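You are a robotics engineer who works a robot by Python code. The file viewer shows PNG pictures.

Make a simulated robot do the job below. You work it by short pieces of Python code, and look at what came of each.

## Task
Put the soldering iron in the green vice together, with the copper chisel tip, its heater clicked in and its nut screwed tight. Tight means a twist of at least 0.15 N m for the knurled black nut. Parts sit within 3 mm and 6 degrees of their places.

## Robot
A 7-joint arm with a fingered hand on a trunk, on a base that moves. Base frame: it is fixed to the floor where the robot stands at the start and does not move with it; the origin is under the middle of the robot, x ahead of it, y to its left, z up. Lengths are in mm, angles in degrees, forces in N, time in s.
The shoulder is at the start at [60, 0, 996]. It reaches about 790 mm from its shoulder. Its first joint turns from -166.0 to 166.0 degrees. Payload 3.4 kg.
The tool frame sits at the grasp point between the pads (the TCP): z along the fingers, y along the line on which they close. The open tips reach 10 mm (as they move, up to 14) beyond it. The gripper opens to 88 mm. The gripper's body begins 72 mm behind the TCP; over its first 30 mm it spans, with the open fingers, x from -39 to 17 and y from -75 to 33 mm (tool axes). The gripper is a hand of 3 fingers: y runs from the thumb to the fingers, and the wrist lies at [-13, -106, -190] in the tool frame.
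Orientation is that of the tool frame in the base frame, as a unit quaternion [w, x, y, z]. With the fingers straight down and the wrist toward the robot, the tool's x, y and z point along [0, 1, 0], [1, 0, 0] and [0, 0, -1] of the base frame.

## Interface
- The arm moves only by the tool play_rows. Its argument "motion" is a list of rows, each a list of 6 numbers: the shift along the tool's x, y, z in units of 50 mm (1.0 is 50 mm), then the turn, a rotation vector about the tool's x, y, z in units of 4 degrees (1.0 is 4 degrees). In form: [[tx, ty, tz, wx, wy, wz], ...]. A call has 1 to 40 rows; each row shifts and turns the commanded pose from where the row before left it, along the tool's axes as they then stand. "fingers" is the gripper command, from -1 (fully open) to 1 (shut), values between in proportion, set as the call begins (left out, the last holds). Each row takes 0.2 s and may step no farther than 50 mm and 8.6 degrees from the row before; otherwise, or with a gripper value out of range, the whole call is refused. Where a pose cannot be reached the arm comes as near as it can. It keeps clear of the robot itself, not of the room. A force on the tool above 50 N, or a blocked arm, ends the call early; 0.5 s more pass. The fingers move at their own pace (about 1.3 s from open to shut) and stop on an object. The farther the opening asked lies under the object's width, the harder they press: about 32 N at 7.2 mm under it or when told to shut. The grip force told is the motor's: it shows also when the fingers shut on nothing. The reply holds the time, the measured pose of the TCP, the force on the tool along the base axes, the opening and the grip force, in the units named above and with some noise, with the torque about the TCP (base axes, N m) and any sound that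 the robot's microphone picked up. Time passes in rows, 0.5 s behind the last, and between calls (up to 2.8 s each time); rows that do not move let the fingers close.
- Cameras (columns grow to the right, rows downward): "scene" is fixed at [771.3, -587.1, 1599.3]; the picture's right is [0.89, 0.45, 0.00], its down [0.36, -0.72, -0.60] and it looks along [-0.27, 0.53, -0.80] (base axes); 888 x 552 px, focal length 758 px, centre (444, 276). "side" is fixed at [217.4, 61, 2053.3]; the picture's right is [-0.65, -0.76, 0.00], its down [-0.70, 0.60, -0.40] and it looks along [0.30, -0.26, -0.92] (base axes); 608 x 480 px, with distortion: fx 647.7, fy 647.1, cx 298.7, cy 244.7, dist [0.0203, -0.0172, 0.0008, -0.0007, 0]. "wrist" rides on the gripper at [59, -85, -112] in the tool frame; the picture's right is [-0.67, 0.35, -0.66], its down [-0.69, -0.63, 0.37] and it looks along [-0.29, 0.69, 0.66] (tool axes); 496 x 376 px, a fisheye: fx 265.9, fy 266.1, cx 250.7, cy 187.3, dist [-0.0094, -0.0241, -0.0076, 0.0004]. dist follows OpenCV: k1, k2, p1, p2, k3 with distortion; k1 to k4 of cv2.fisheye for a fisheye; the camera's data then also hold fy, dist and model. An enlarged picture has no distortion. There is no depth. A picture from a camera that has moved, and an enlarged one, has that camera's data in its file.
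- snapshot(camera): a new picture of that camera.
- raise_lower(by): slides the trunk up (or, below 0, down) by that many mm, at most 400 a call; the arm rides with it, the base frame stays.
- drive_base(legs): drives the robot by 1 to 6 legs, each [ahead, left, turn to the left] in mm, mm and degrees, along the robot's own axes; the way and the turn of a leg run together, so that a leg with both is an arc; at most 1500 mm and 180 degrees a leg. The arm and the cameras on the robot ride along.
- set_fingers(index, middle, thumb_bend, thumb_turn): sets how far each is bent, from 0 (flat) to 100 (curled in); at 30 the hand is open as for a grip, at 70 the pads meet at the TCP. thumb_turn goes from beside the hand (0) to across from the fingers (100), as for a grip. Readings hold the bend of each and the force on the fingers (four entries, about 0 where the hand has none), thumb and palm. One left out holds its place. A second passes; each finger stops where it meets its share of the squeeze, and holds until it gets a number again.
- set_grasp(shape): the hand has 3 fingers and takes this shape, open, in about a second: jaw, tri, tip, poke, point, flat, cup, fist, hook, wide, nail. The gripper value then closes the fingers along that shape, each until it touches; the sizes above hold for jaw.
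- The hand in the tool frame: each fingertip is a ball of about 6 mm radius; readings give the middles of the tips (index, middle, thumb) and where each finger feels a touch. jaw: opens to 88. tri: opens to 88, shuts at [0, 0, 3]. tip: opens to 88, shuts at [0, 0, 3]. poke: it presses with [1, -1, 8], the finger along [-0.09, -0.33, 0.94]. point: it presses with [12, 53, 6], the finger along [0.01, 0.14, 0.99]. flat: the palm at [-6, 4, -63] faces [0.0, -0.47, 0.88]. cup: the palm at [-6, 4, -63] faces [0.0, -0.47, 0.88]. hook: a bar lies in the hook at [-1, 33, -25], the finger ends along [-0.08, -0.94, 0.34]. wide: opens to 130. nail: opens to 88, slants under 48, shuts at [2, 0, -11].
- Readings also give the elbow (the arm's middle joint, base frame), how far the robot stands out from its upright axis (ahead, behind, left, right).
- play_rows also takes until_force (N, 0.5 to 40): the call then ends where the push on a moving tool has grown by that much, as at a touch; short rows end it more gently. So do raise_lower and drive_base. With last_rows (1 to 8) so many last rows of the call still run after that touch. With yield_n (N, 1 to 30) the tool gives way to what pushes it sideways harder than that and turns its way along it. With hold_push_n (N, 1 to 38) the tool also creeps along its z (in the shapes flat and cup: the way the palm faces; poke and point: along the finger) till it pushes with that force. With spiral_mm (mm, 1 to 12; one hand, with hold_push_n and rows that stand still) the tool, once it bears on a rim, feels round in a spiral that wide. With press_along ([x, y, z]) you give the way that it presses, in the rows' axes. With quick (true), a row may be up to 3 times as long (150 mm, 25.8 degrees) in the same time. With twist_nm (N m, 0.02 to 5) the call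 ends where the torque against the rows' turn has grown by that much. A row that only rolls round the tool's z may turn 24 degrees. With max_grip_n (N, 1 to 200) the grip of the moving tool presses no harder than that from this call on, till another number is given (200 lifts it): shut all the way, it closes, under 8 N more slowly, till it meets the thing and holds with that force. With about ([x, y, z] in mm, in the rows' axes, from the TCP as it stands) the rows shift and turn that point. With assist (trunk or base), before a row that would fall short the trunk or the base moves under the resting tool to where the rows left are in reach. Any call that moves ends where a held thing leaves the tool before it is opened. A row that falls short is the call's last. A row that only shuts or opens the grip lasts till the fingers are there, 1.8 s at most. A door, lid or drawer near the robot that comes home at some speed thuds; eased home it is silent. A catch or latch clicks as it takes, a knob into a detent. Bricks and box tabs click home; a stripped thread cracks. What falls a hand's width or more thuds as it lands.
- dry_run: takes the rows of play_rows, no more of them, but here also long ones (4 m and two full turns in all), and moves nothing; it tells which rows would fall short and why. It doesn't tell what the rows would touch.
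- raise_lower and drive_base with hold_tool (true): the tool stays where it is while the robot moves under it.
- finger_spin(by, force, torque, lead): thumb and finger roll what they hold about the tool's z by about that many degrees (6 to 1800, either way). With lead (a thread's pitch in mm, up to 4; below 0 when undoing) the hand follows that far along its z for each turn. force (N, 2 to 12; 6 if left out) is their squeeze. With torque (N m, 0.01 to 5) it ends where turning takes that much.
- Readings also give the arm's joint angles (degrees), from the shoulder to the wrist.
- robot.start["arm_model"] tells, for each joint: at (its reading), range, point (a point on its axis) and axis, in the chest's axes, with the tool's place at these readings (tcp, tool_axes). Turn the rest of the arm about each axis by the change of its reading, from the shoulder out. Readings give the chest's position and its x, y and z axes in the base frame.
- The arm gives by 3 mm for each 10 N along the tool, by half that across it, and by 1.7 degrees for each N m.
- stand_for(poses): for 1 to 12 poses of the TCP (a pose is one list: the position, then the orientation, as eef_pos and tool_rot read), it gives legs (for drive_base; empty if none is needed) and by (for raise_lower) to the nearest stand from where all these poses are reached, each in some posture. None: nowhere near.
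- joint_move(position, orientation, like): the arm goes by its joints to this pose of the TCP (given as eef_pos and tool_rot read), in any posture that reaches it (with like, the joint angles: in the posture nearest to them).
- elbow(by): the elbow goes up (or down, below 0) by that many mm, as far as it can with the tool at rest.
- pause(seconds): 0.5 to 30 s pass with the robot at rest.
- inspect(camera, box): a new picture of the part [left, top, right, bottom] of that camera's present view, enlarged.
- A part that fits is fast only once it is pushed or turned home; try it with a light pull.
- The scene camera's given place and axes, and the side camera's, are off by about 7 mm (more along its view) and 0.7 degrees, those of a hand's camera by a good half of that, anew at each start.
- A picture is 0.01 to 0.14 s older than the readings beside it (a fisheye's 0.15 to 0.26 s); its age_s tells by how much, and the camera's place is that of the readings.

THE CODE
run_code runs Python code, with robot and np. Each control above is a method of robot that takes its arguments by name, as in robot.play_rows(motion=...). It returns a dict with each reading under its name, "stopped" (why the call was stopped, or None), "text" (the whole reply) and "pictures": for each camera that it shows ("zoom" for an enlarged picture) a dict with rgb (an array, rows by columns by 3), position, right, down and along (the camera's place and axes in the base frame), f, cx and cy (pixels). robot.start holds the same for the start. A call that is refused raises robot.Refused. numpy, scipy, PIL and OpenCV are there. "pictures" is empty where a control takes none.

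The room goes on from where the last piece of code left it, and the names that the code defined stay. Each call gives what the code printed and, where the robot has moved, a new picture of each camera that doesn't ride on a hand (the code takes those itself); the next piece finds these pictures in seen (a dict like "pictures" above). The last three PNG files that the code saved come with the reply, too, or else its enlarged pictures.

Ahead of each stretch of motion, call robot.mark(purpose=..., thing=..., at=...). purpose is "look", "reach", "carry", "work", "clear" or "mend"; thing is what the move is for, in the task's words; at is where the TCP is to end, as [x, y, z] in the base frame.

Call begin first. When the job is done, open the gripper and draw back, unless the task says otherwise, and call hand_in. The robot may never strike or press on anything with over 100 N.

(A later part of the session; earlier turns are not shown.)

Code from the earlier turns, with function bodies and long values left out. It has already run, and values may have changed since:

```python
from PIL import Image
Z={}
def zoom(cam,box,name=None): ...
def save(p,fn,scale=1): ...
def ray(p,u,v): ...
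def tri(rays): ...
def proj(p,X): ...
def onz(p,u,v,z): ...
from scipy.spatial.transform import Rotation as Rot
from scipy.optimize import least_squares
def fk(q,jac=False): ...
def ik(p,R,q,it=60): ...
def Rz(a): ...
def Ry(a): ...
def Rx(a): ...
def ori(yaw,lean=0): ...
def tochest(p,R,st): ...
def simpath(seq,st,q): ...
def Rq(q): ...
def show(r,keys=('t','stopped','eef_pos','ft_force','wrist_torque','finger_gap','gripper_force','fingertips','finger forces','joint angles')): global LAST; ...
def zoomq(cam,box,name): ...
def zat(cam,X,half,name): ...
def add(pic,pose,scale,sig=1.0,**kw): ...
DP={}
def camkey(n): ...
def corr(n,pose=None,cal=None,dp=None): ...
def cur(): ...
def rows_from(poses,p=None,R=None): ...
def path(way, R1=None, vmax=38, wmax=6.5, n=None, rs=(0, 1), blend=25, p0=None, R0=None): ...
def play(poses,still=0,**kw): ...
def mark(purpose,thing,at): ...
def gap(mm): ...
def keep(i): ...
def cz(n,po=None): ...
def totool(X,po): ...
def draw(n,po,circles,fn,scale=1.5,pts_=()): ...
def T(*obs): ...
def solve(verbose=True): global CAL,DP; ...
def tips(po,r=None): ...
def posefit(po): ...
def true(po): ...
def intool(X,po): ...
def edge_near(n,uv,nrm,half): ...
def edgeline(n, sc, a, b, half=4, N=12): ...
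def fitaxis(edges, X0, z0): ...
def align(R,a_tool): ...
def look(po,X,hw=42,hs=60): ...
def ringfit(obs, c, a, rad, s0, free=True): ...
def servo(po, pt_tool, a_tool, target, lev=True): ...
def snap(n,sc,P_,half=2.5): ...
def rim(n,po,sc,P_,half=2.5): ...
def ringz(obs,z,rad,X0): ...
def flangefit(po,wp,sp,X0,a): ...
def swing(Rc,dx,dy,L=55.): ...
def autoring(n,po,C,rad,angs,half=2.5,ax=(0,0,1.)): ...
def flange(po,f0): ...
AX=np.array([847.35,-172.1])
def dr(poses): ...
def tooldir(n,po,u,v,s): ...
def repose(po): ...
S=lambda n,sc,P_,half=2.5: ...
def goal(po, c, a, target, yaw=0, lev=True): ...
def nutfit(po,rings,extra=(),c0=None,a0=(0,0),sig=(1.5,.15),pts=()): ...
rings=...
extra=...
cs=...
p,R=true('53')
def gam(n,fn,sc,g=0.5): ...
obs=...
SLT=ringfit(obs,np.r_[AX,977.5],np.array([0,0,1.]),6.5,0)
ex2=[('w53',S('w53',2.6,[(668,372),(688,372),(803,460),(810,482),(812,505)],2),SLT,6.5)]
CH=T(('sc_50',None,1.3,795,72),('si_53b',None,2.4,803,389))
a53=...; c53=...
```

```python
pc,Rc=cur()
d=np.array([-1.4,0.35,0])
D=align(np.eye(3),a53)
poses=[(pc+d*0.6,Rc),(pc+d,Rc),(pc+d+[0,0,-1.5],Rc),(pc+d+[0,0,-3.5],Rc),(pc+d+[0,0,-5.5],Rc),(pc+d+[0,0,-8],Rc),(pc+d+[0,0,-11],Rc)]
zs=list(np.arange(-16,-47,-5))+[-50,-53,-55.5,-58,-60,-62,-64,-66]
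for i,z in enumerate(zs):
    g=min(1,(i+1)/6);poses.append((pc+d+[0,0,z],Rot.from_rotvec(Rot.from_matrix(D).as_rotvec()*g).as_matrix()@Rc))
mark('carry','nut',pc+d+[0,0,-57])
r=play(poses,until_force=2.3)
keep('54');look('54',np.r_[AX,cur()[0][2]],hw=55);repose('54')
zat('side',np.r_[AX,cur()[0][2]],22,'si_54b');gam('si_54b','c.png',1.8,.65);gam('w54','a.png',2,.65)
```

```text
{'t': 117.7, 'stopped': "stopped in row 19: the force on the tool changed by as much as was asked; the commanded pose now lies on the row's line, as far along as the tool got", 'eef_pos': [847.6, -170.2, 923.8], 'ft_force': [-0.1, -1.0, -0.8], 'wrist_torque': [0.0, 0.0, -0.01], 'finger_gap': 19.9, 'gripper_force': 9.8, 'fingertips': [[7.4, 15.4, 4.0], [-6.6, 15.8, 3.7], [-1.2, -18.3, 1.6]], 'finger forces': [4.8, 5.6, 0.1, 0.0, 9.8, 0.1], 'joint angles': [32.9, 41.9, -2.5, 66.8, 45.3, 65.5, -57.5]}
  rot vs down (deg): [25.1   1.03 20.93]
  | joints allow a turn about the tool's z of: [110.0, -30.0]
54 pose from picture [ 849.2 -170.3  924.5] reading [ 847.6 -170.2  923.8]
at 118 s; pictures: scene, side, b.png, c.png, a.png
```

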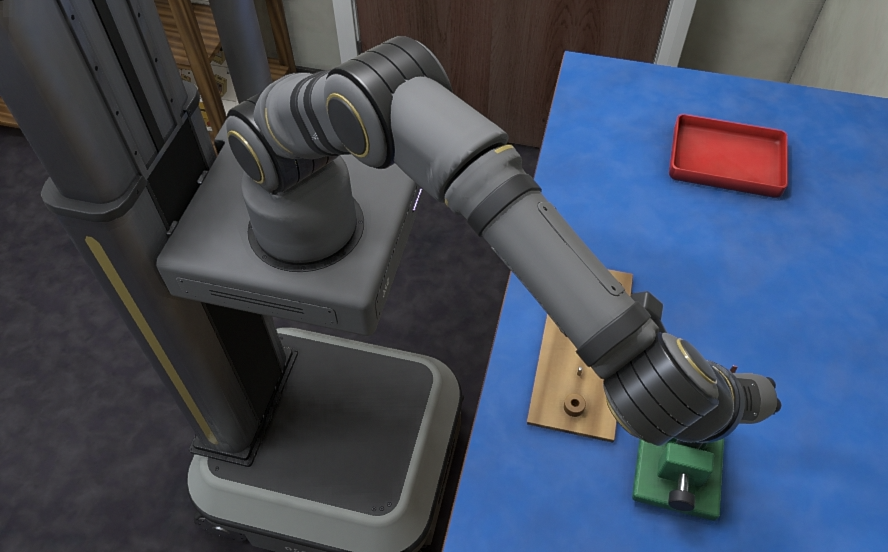

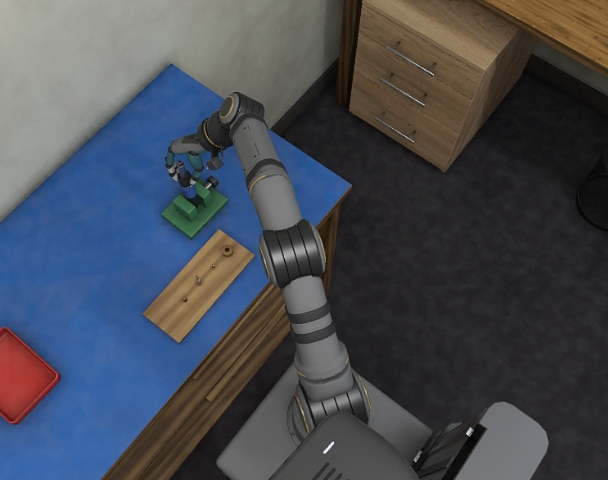

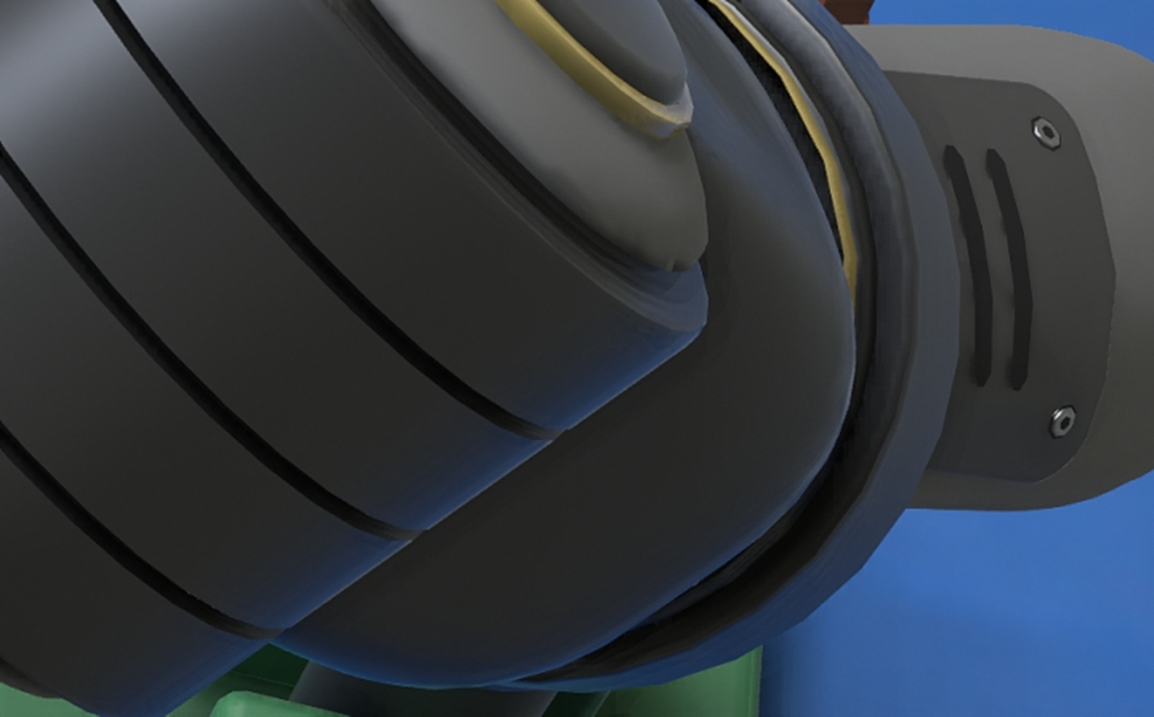

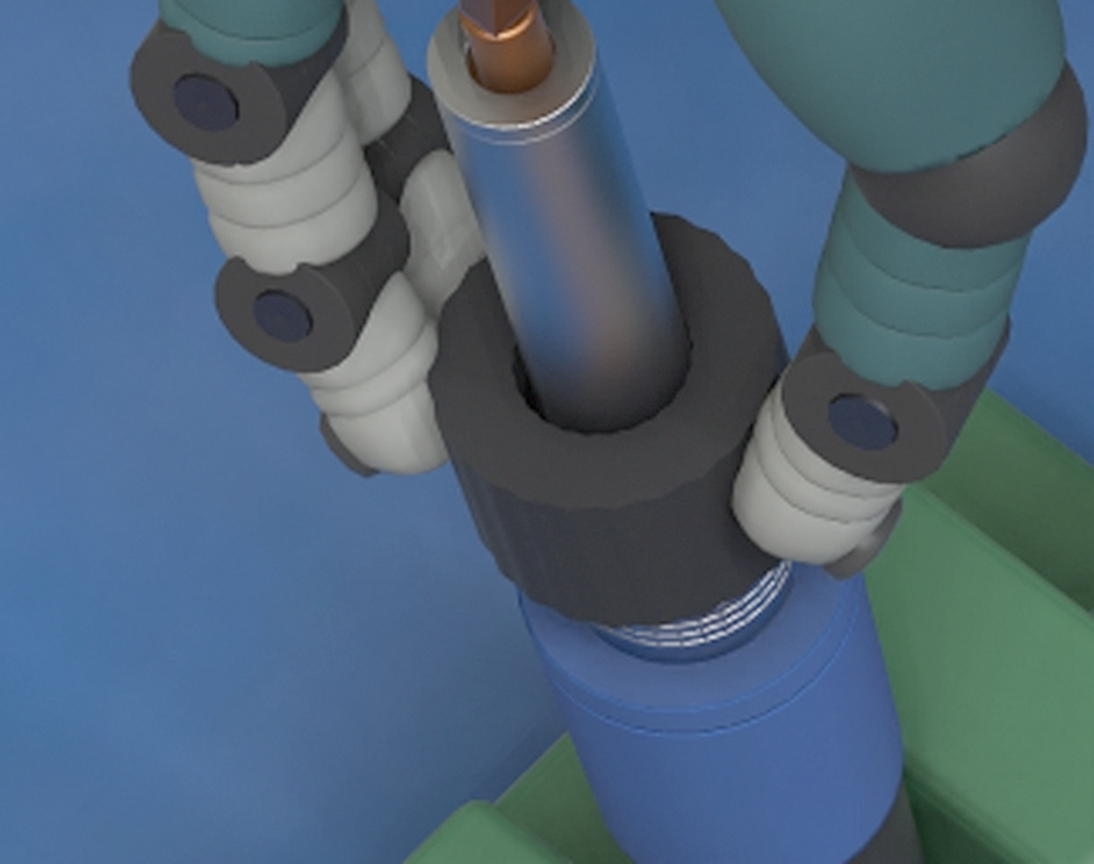

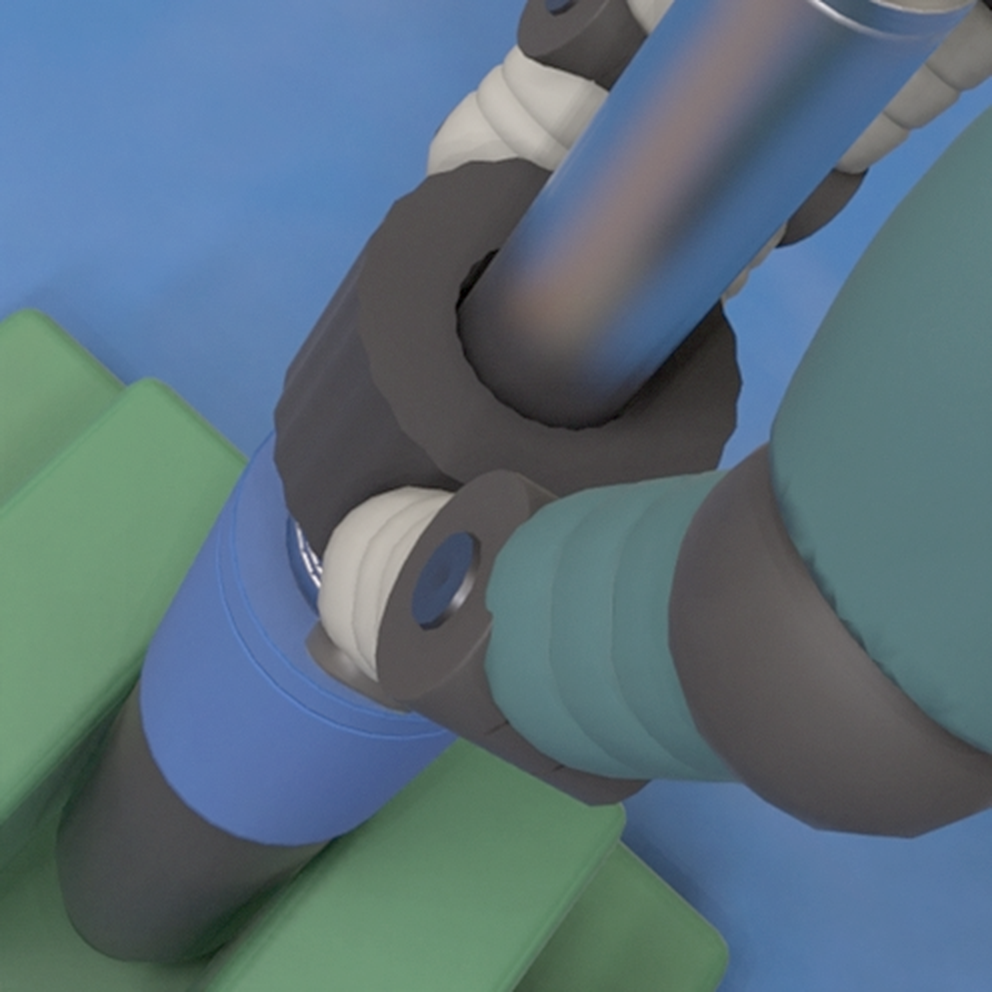

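```python
rings=[('w54',S('w54',2,[(456,325),(460,290),(478,265),(464,355),(485,388),(520,415),(560,428),(600,425)]),7.2,0),
('w54',S('w54',2,[(395,203),(430,176),(470,162),(515,158),(545,170),(730,320),(738,350),(743,385),(736,428),(722,465)]),13.95,0),
('w54',S('w54',2,[(275,415),(275,460),(287,505),(303,535)]),13.95,20),
('si_54b',S('si_54b',1.8,[(513,368),(520,395),(540,418),(570,430),(605,434),(645,424),(675,398),(690,365)],2.5),7.2,0),
('si_54b',S('si_54b',1.8,[(441,315),(470,272),(665,213),(710,230),(745,260),(770,298),(430,378)],3),13.95,0),
('si_54b',S('si_54b',1.8,[(497,570),(528,598),(570,617),(615,626),(665,623),(712,609),(755,580)],3),13.95,20)]
extra=[('w54',edgeline('w54',2,(660,22),(560,168)),None,6.5),('w54',edgeline('w54',2,(935,55),(730,290)),None,6.5),
('w54',S('w54',2,[(288,530),(292,565),(305,600)]),np.r_[AX,897],9.5)]
c54,a54=nutfit('54',rings,extra,c0=np.r_[AX,930])
cs=[(c54,7.2,a54),(c54,14,a54),(c54-20*a54,14,a54),(np.r_[AX,897],9.5),(np.r_[AX,977.5],6.5)]
draw('w54','54',cs,'a.png',2,[CH]);draw('si_54b',None,cs,'c.png',1.8,[CH])
p,R=true('54');print('true',p,'in tool',R.T@(c54-p),R.T@a54)
r=robot.pause(seconds=0.5) if False else None
```

```text
weak edge w54 [935.  55.] 8
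nut top [ 848.17 -171.52  929.48] +- [0.16 0.07 0.3 ] tilt [0.7 0.1] +- [0.3 0.3] dp [ 0.33 -0.1  -0.59  0.22 -0.07  0.  ]
  res [(-0.03, 0.05), (0.01, 0.23), (-0.01, 0.12), (0.06, 0.04), (-0.01, 0.09), (-0.04, 0.09), (-0.04, 0.07), (-0.05, 0.01), (0.05, 0.14)]
true [ 849.54903286 -170.37152137  923.92077634] in tool [ 1.56486995 -1.82080832 -5.32907209] [ 0.35638473 -0.00395924 -0.93433091]
at 118 s; pictures: a.png, c.png
```

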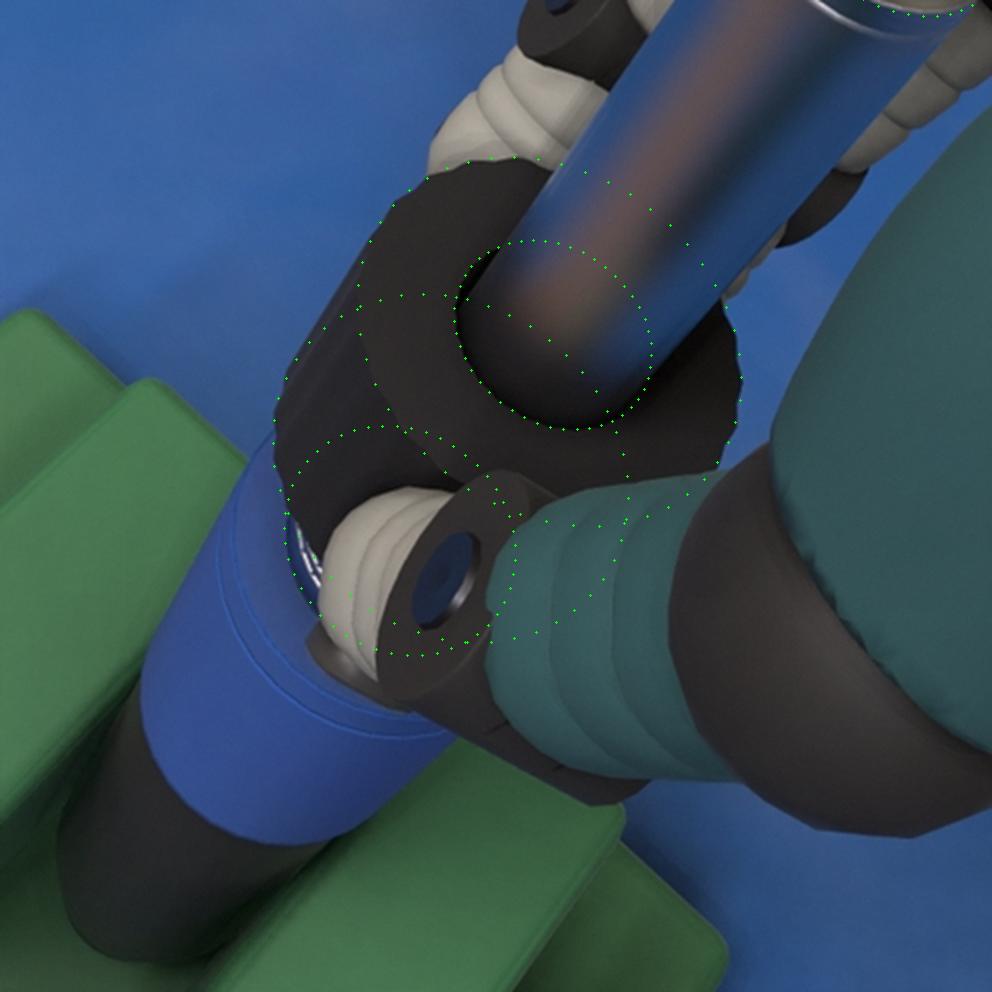

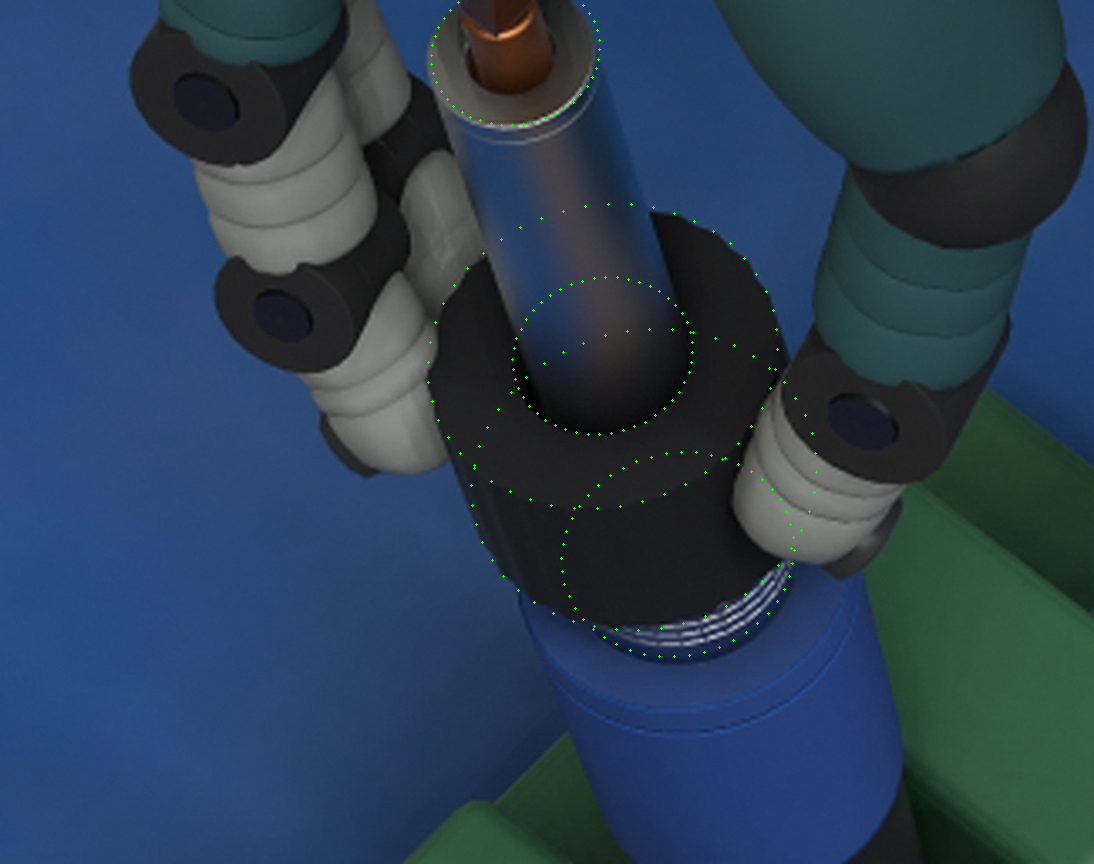

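```python
pc,Rc=cur()
d=np.array([-0.5,-0.4,0])
poses=[(pc+d+[0,0,z],Rc) for z in (-0.5,-2,-3.5,-5,-6.5,-8,-9.5,-11,-12.5,-14)]
mark('carry','nut',pc+d+[0,0,-7])
r=play(poses,until_force=4)
keep('55');look('55',np.r_[AX,cur()[0][2]],hw=55);repose('55')
zat('side',np.r_[AX,cur()[0][2]],22,'si_55b');gam('si_55b','c.png',1.8,.65);gam('w55','a.png',2,.65)
import os;os.remove('b.png')
```

```text
{'t': 119.8, 'stopped': "stopped in row 8: the force on the tool changed by as much as was asked; the commanded pose now lies on the row's line, as far along as the tool got", 'eef_pos': [848.2, -171.8, 918.1], 'ft_force': [0.6, -0.6, 1.3], 'wrist_torque': [-0.02, -0.04, 0.03], 'finger_gap': 19.0, 'gripper_force': 10.1, 'fingertips': [[8.7, 14.6, 2.6], [-7.5, 15.0, 2.9], [0.1, -18.6, 3.5]], 'finger forces': [5.4, 5.7, 0.1, 0.0, 9.5, 0.0], 'joint angles': [33.2, 42.4, -2.3, 67.2, 45.5, 64.9, -58.3]}
  rot vs down (deg): [25.09  0.97 20.83]
  | joints allow a turn about the tool's z of: [120.0, -30.0]
55 pose from picture [ 849.  -172.3  918.8] reading [ 848.2 -171.8  918.1]
at 120 s; pictures: scene, side, c.png, a.png
```

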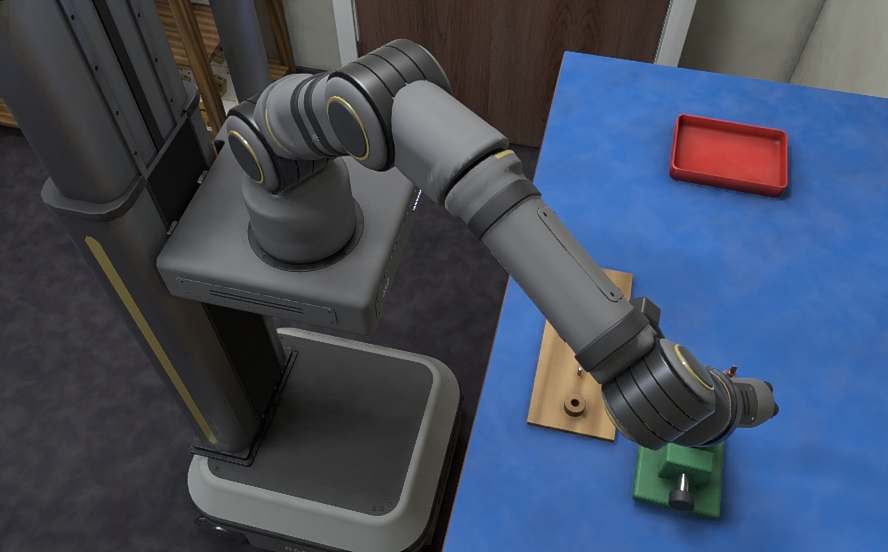

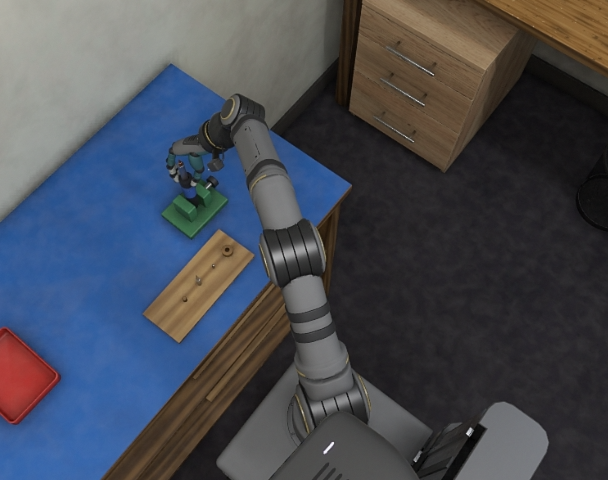

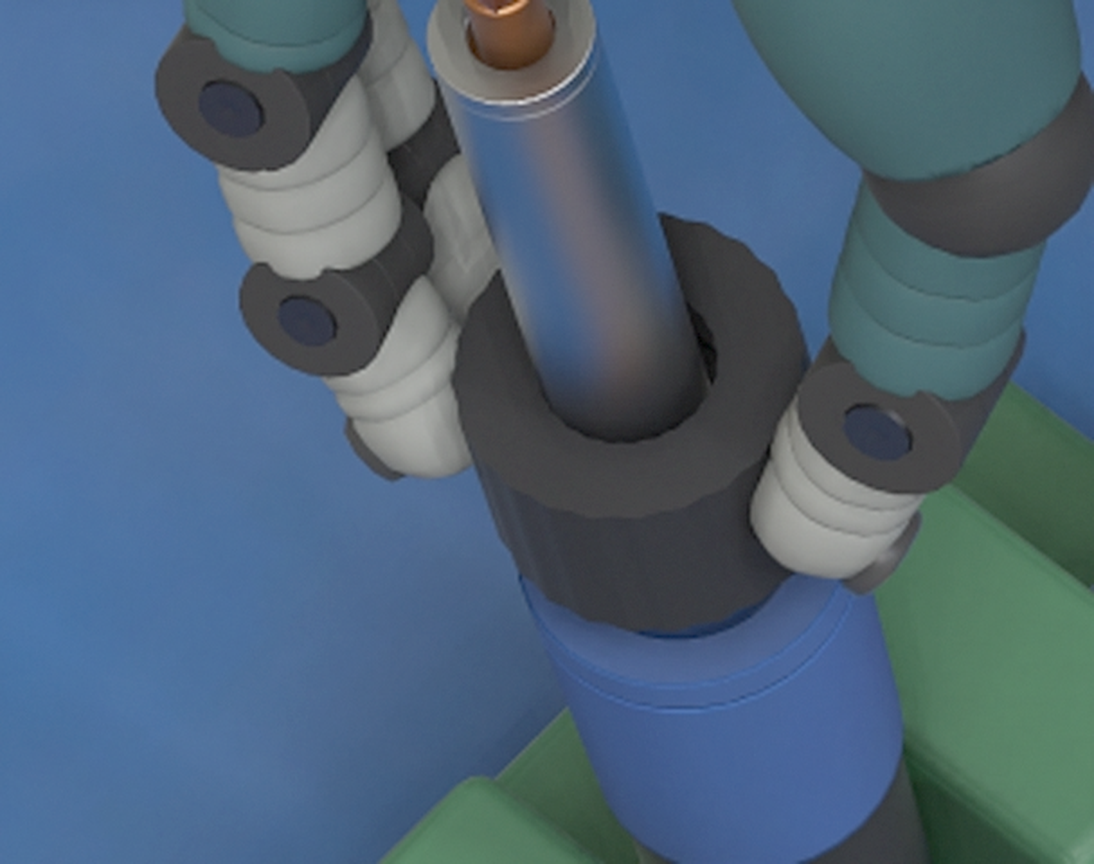

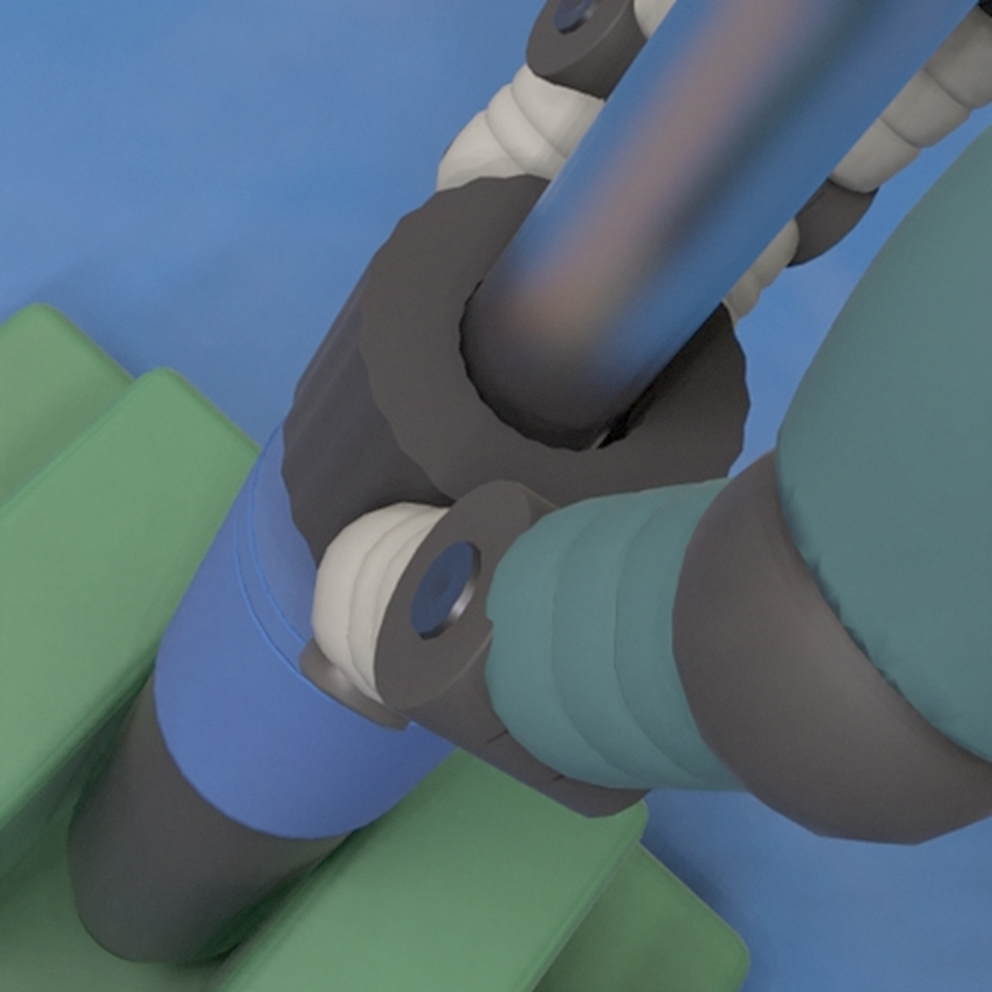

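```python
rings=[('w55',S('w55',2,[(460,335),(465,305),(475,288),(467,370),(488,405),(520,433),(555,446),(595,447),(622,437)]),7.2,0),
('w55',S('w55',2,[(405,215),(440,191),(480,178),(525,175),(545,180),(733,325),(744,360),(750,400),(744,440),(733,470)]),13.95,0),
('w55',S('w55',2,[(283,430),(282,472),(292,518),(310,555)]),13.95,20),
('si_55b',S('si_55b',1.8,[(550,408),(570,428),(600,440),(635,443),(672,428),(700,402),(715,365),(712,335)],2.5),7.2,0),
('si_55b',S('si_55b',1.8,[(462,325),(485,287),(675,214),(715,228),(760,260),(790,300),(452,378)],3),13.95,0),
('si_55b',S('si_55b',1.8,[(522,578),(548,602),(590,622),(630,632),(770,592)],3),13.95,20)]
extra=[('w55',edgeline('w55',2,(665,12),(558,175)),None,6.5),('w55',edgeline('w55',2,(960,20),(735,290)),None,6.5)]
c55,a55=nutfit('55',rings,extra,c0=np.r_[AX,924])
cs=[(c55,7.2,a55),(c55,14,a55),(c55-20*a55,14,a55),(np.r_[AX,897],9.5),(np.r_[AX,977.5],6.5)]
draw('w55','55',cs,'a.png',2,[CH]);draw('si_55b',None,cs,'c.png',1.8,[CH])
p,R=true('55');print('true',p,'in tool',R.T@(c55-p),R.T@a55)
pc,Rc=cur()
ab=R.T@(c55-6*a55-p);up_t=R.T@np.array([0,0,1.]);print(ab,up_t)
# dry run of the first stroke
def turnposes(p0,R0,centre,angs,dz=None):
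    out=[]
    for i,t in enumerate(angs):
        D=Rz(t);out.append((centre+D@(p0-centre)+[0,0,0 if dz is None else dz[i]],D@R0))
    return out
ps=turnposes(pc,Rc,pc+Rc@ab,-np.arange(8,200,8))
print(robot.dry_run(motion=rows_from(ps))['text'])
```

```text
nut top [ 847.56 -172.44  923.91] +- [0.15 0.06 0.27] tilt [-0.8 -0.1] +- [0.3 0.4] dp [ 0.5   0.31 -0.84  0.1   0.01  0.  ]
  res [(-0.0, 0.13), (0.03, 0.1), (0.01, 0.1), (0.01, 0.06), (-0.01, 0.12), (0.03, 0.22), (-0.03, 0.05), (-0.03, 0.02)]
true [ 849.53398098 -172.01670355  917.97762338] in tool [ 2.52548248 -2.06111282 -5.3499663 ] [ 0.36082491 -0.02999945 -0.93215096]
[ 0.36053303 -1.8811161   0.24293948] [ 0.35712718 -0.01621617 -0.93391499]
would fall short: row 22, 23, 24 (row 22: joint 6 at its end (1 is at the shoulder); short by 1.0 mm and 5.0 degrees; no clear posture reaches the last pose from here; it does with the base 100.0 mm ahead and 0.0 to the left; it does with the tool turned by [6.0, -27.0, 11.0] degrees about the base axes; with assist the robot looks for a place from which the rows are in reach)
fingertips at the last pose, as now bent (base frame): [[832.0, -183.0, 919.0], [829.0, -170.0, 913.0], [863.0, -168.0, 916.0]]
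at 120 s; pictures: scene, side, a.png, c.png
```

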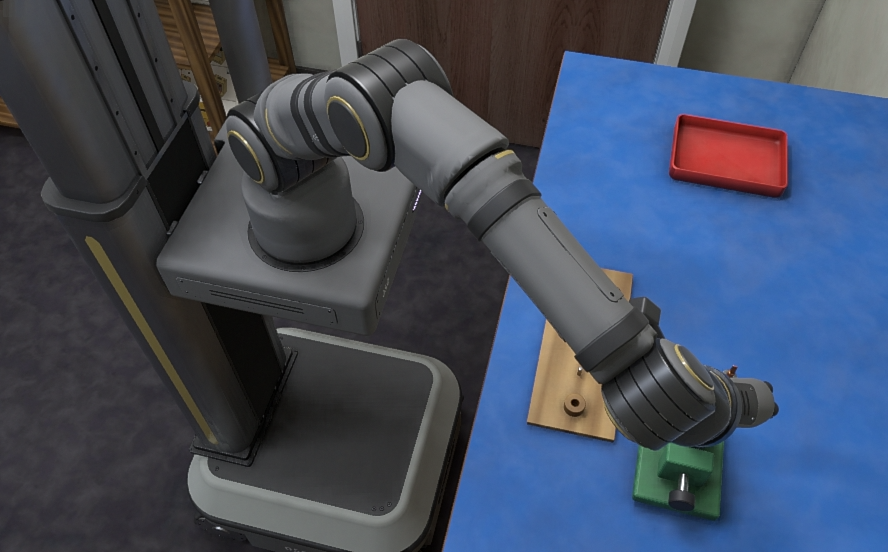

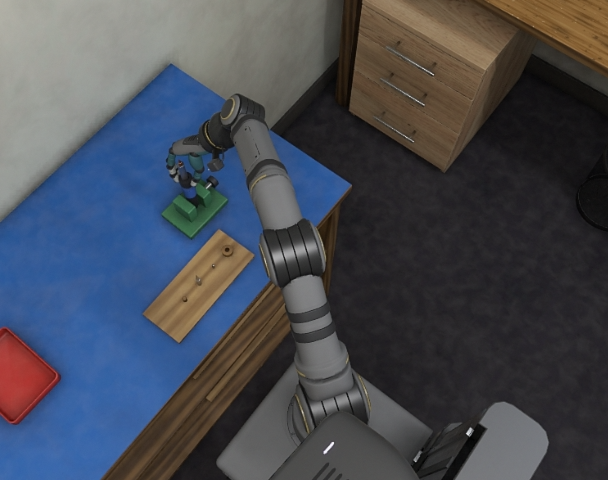

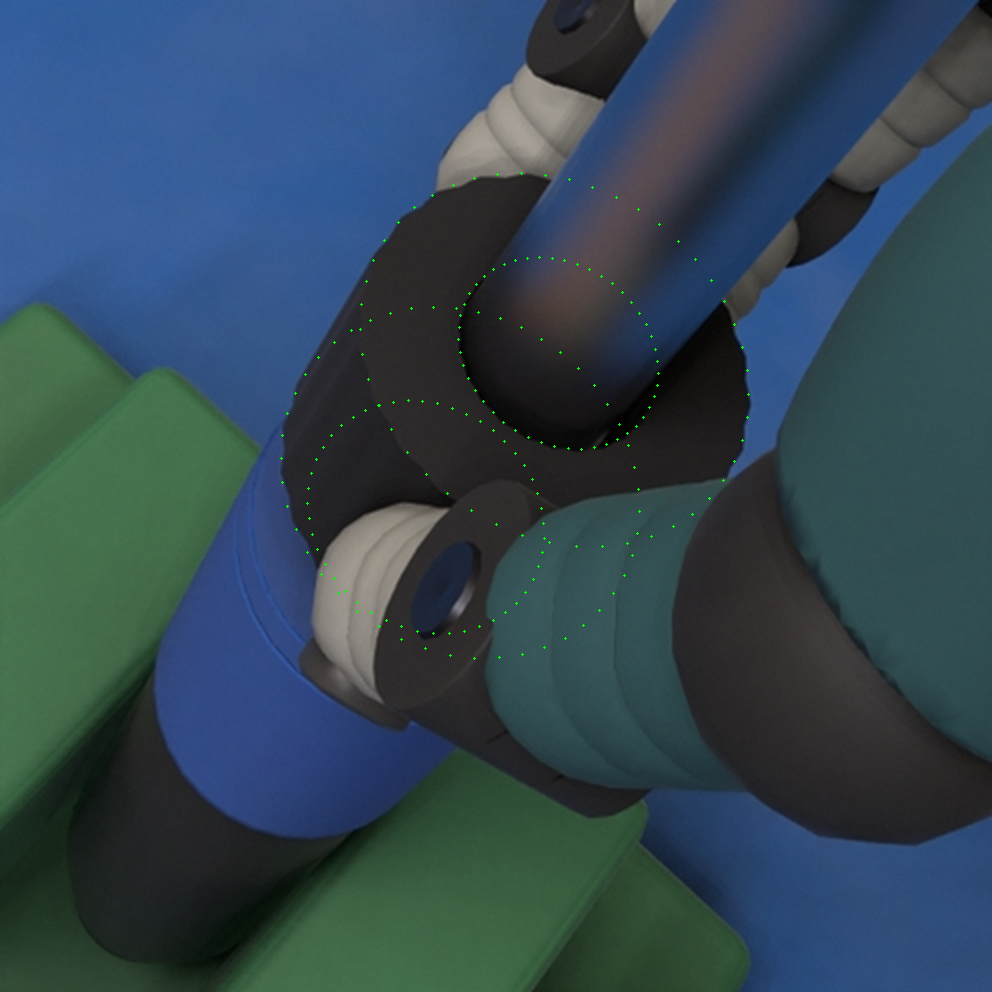

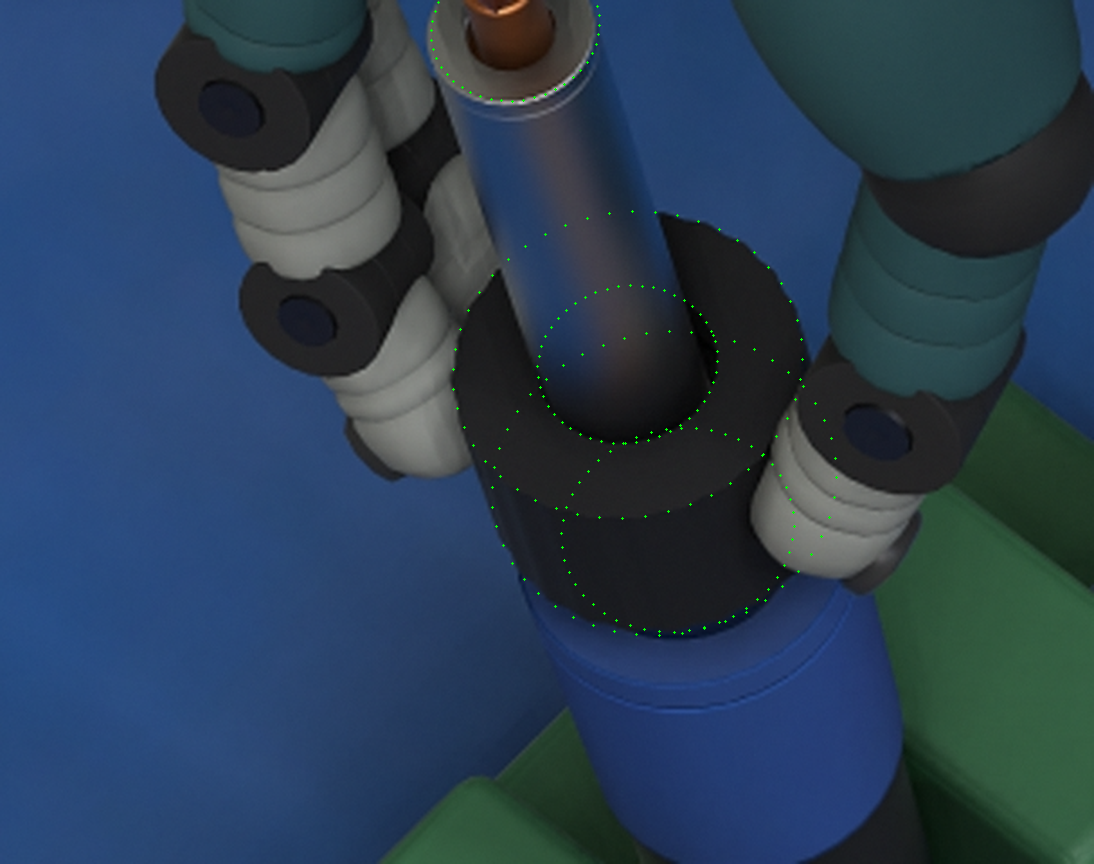

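```python
def angles(total,vmax=8.3):
    # eased steps that add up to total
    n=int(np.ceil(abs(total)/vmax))+2
    w=np.ones(n);w[0]=w[-1]=0.3;w[1]=w[-2]=0.7
    return np.cumsum(w/w.sum()*total)
pc,Rc=cur()
ps=turnposes(pc,Rc,pc+Rc@ab,angles(-165))
mark('work','nut',ps[-1][0])
r=play(ps,hold_push_n=3,press_along=(-up_t).tolist(),twist_nm=0.2)
def peek(po):
    keep(po);X=np.r_[AX,918]
    zat('wrist',X,55,'w'+po);repose(po);gam('w'+po,'a.png',2,.65)
    zat('scene',X,30,'sc_'+po);gam('sc_'+po,'b.png',1.3,.65)
    zat('side',X,22,'si_'+po);gam('si_'+po,'c.png',1.8,.65)
peek('56')
```

```text
{'t': 124.8, 'stopped': None, 'eef_pos': [845.6, -171.0, 917.2], 'ft_force': [0.9, 0.1, 2.0], 'wrist_torque': [-0.01, 0.04, 0.02], 'finger_gap': 19.7, 'gripper_force': 9.6, 'fingertips': [[8.1, 15.7, 3.8], [-7.5, 15.0, 2.9], [0.8, -18.1, 2.3]], 'finger forces': [5.9, 4.6, 0.1, 0.0, 10.1, 0.0], 'joint angles': [-12.9, 73.1, -72.2, 37.8, 25.2, 101.1, 131.7]}
  rot vs down (deg): [-140.07    0.73   21.16]
  | joints allow a turn about the tool's z of: [10.0, -130.0]
56 pose from picture [ 847.5 -170.   916.6] reading [ 845.6 -171.   917.2]
at 125 s; pictures: scene, side, a.png, b.png, c.png
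```

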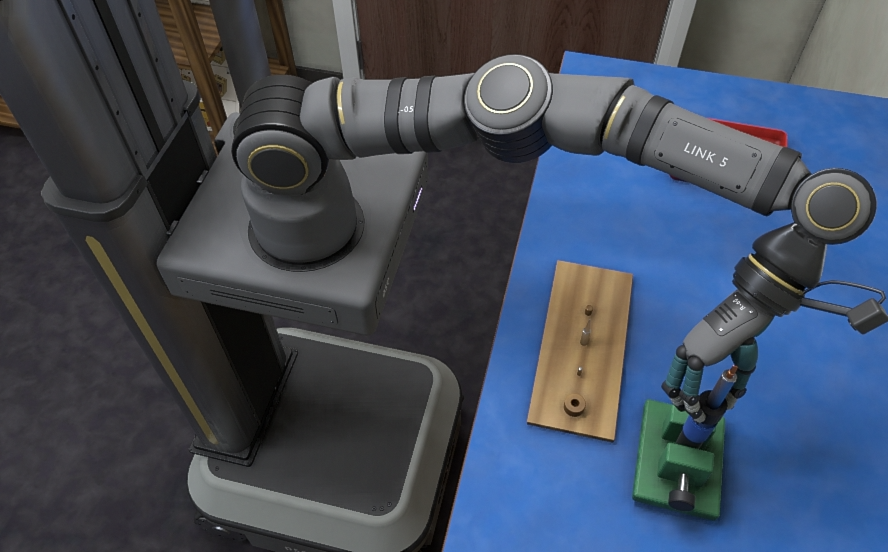

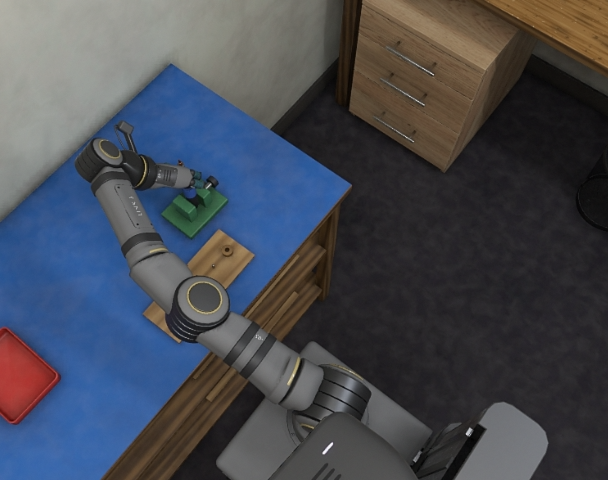

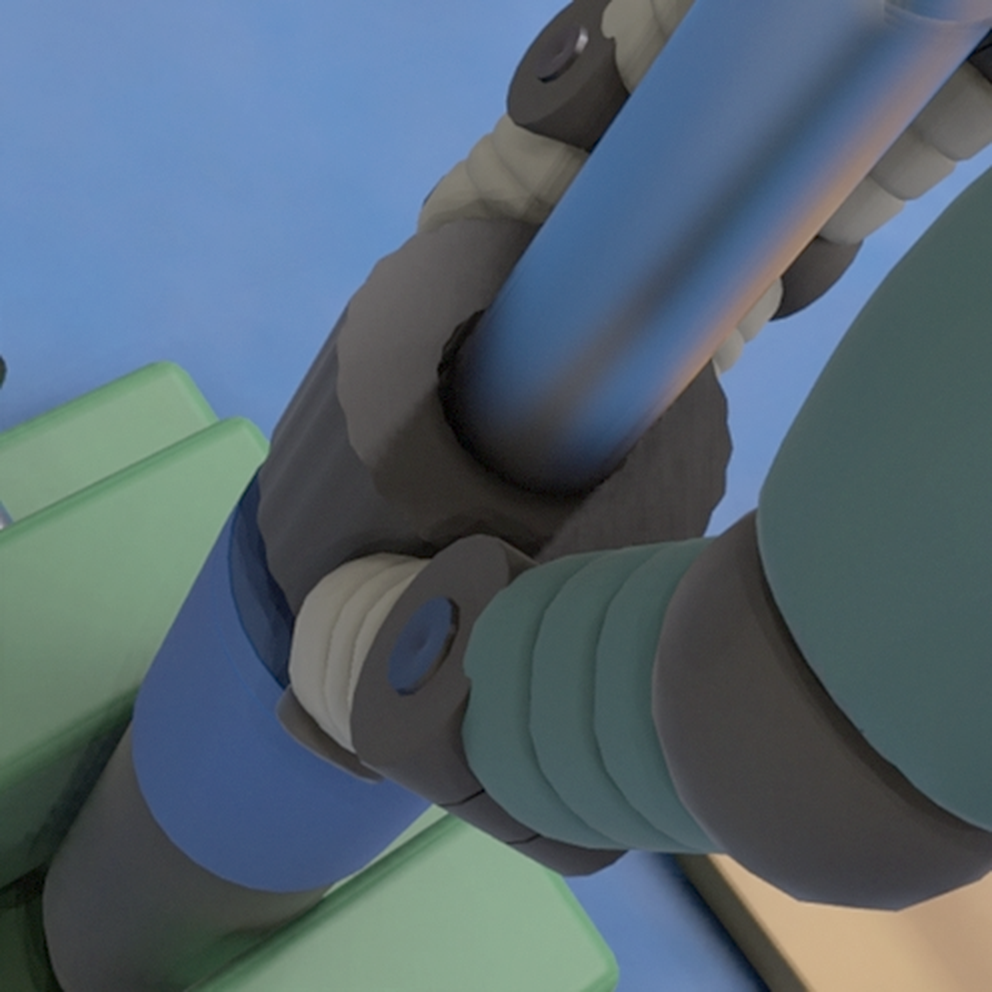

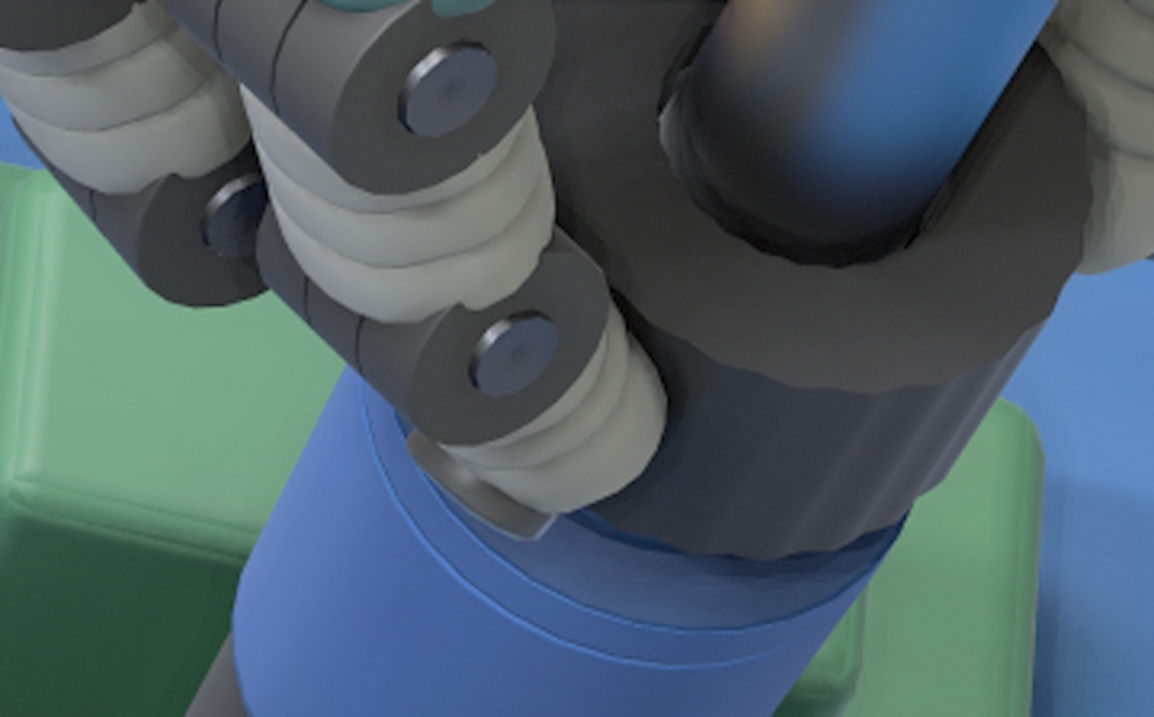

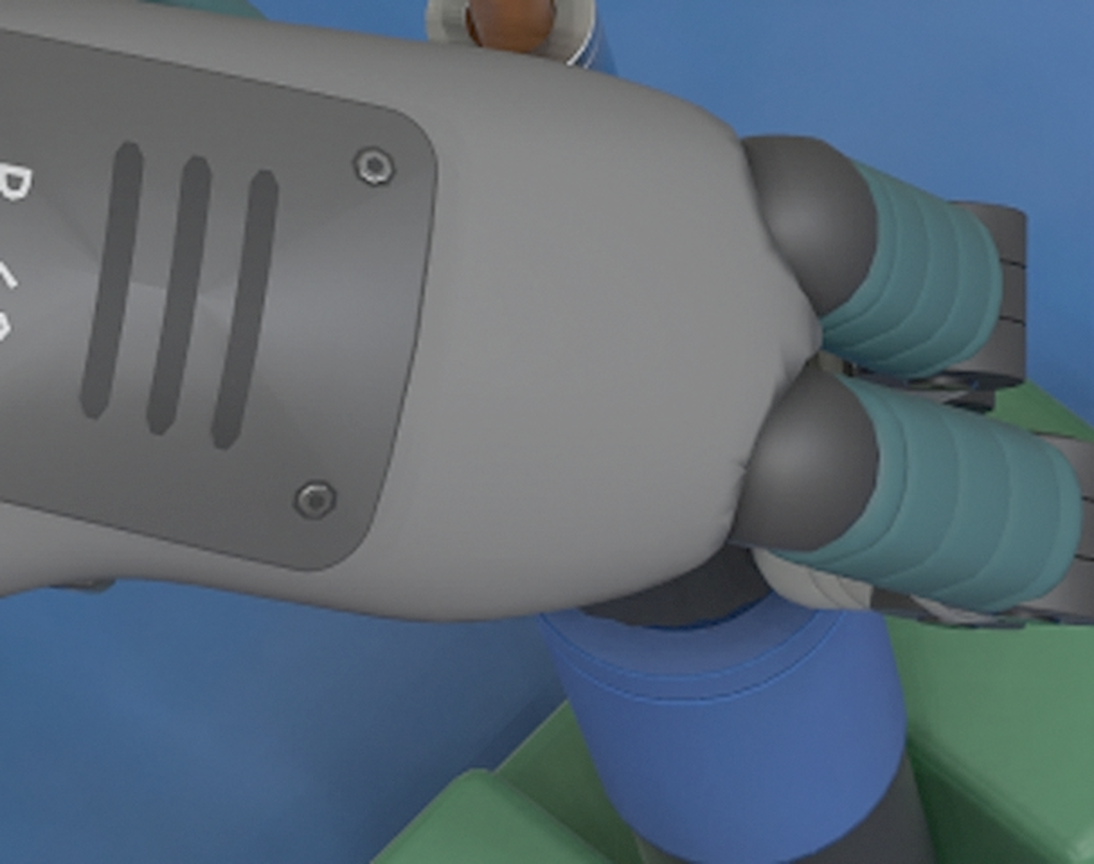

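```python
for u,v in ((170,65),(100,130),(10,212)): print(np.round(onz(seen['side'],u,v,780)))
def nutz(n,sc,hole=(),top=(),bot=(),c0=922):
    ob=[(q,7.2,0) for q in (S(n,sc,hole,3) if len(hole) else [])]+[(q,13.95,0) for q in (S(n,sc,top,3) if len(top) else [])]+[(q,13.95,20) for q in (S(n,sc,bot,3) if len(bot) else [])]
    RS=[(*ray(cz(n),*q),r,dep) for q,r,dep in ob]
    def f(x): return [np.linalg.norm((o+d*(x[0]-dep-o[2])/d[2])[:2]-AX)-r for o,d,r,dep in RS]
    s=least_squares(f,[c0]);print('nut top z',np.round(s.x,2),np.round(f(s.x),2));return s.x[0]
z=nutz('sc_56',1.3,hole=[(660,115),(672,172),(700,210),(750,245),(800,262),(850,266),(900,248)],top=[(660,325),(720,365),(790,385),(870,392),(940,385),(1000,360),(1050,315),(1083,255),(1090,190),(1085,130)],bot=[(690,553),(770,560),(840,550),(900,520)])
cs=[(np.r_[AX,z],7.2),(np.r_[AX,z],14),(np.r_[AX,z-20],14),(np.r_[AX,897],13.5)]
draw('sc_56',None,cs,'b.png',1.3)
draw('w56','56',cs+[(np.r_[AX,977.5],6.5)],'a.png',2)
```

```text
[1202. -369.  780.]
[1156. -136.  780.]
[1105.  131.  780.]
nut top z [923.65] [-0.06  0.1   0.08 -0.05  0.02 -0.08 -0.06  0.14  0.19  0.14  0.13  0.13
  0.23  0.18  0.17  0.13  0.28 -0.22 -0.25 -0.17 -0.  ]
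at 125 s; pictures: b.png, a.png
```

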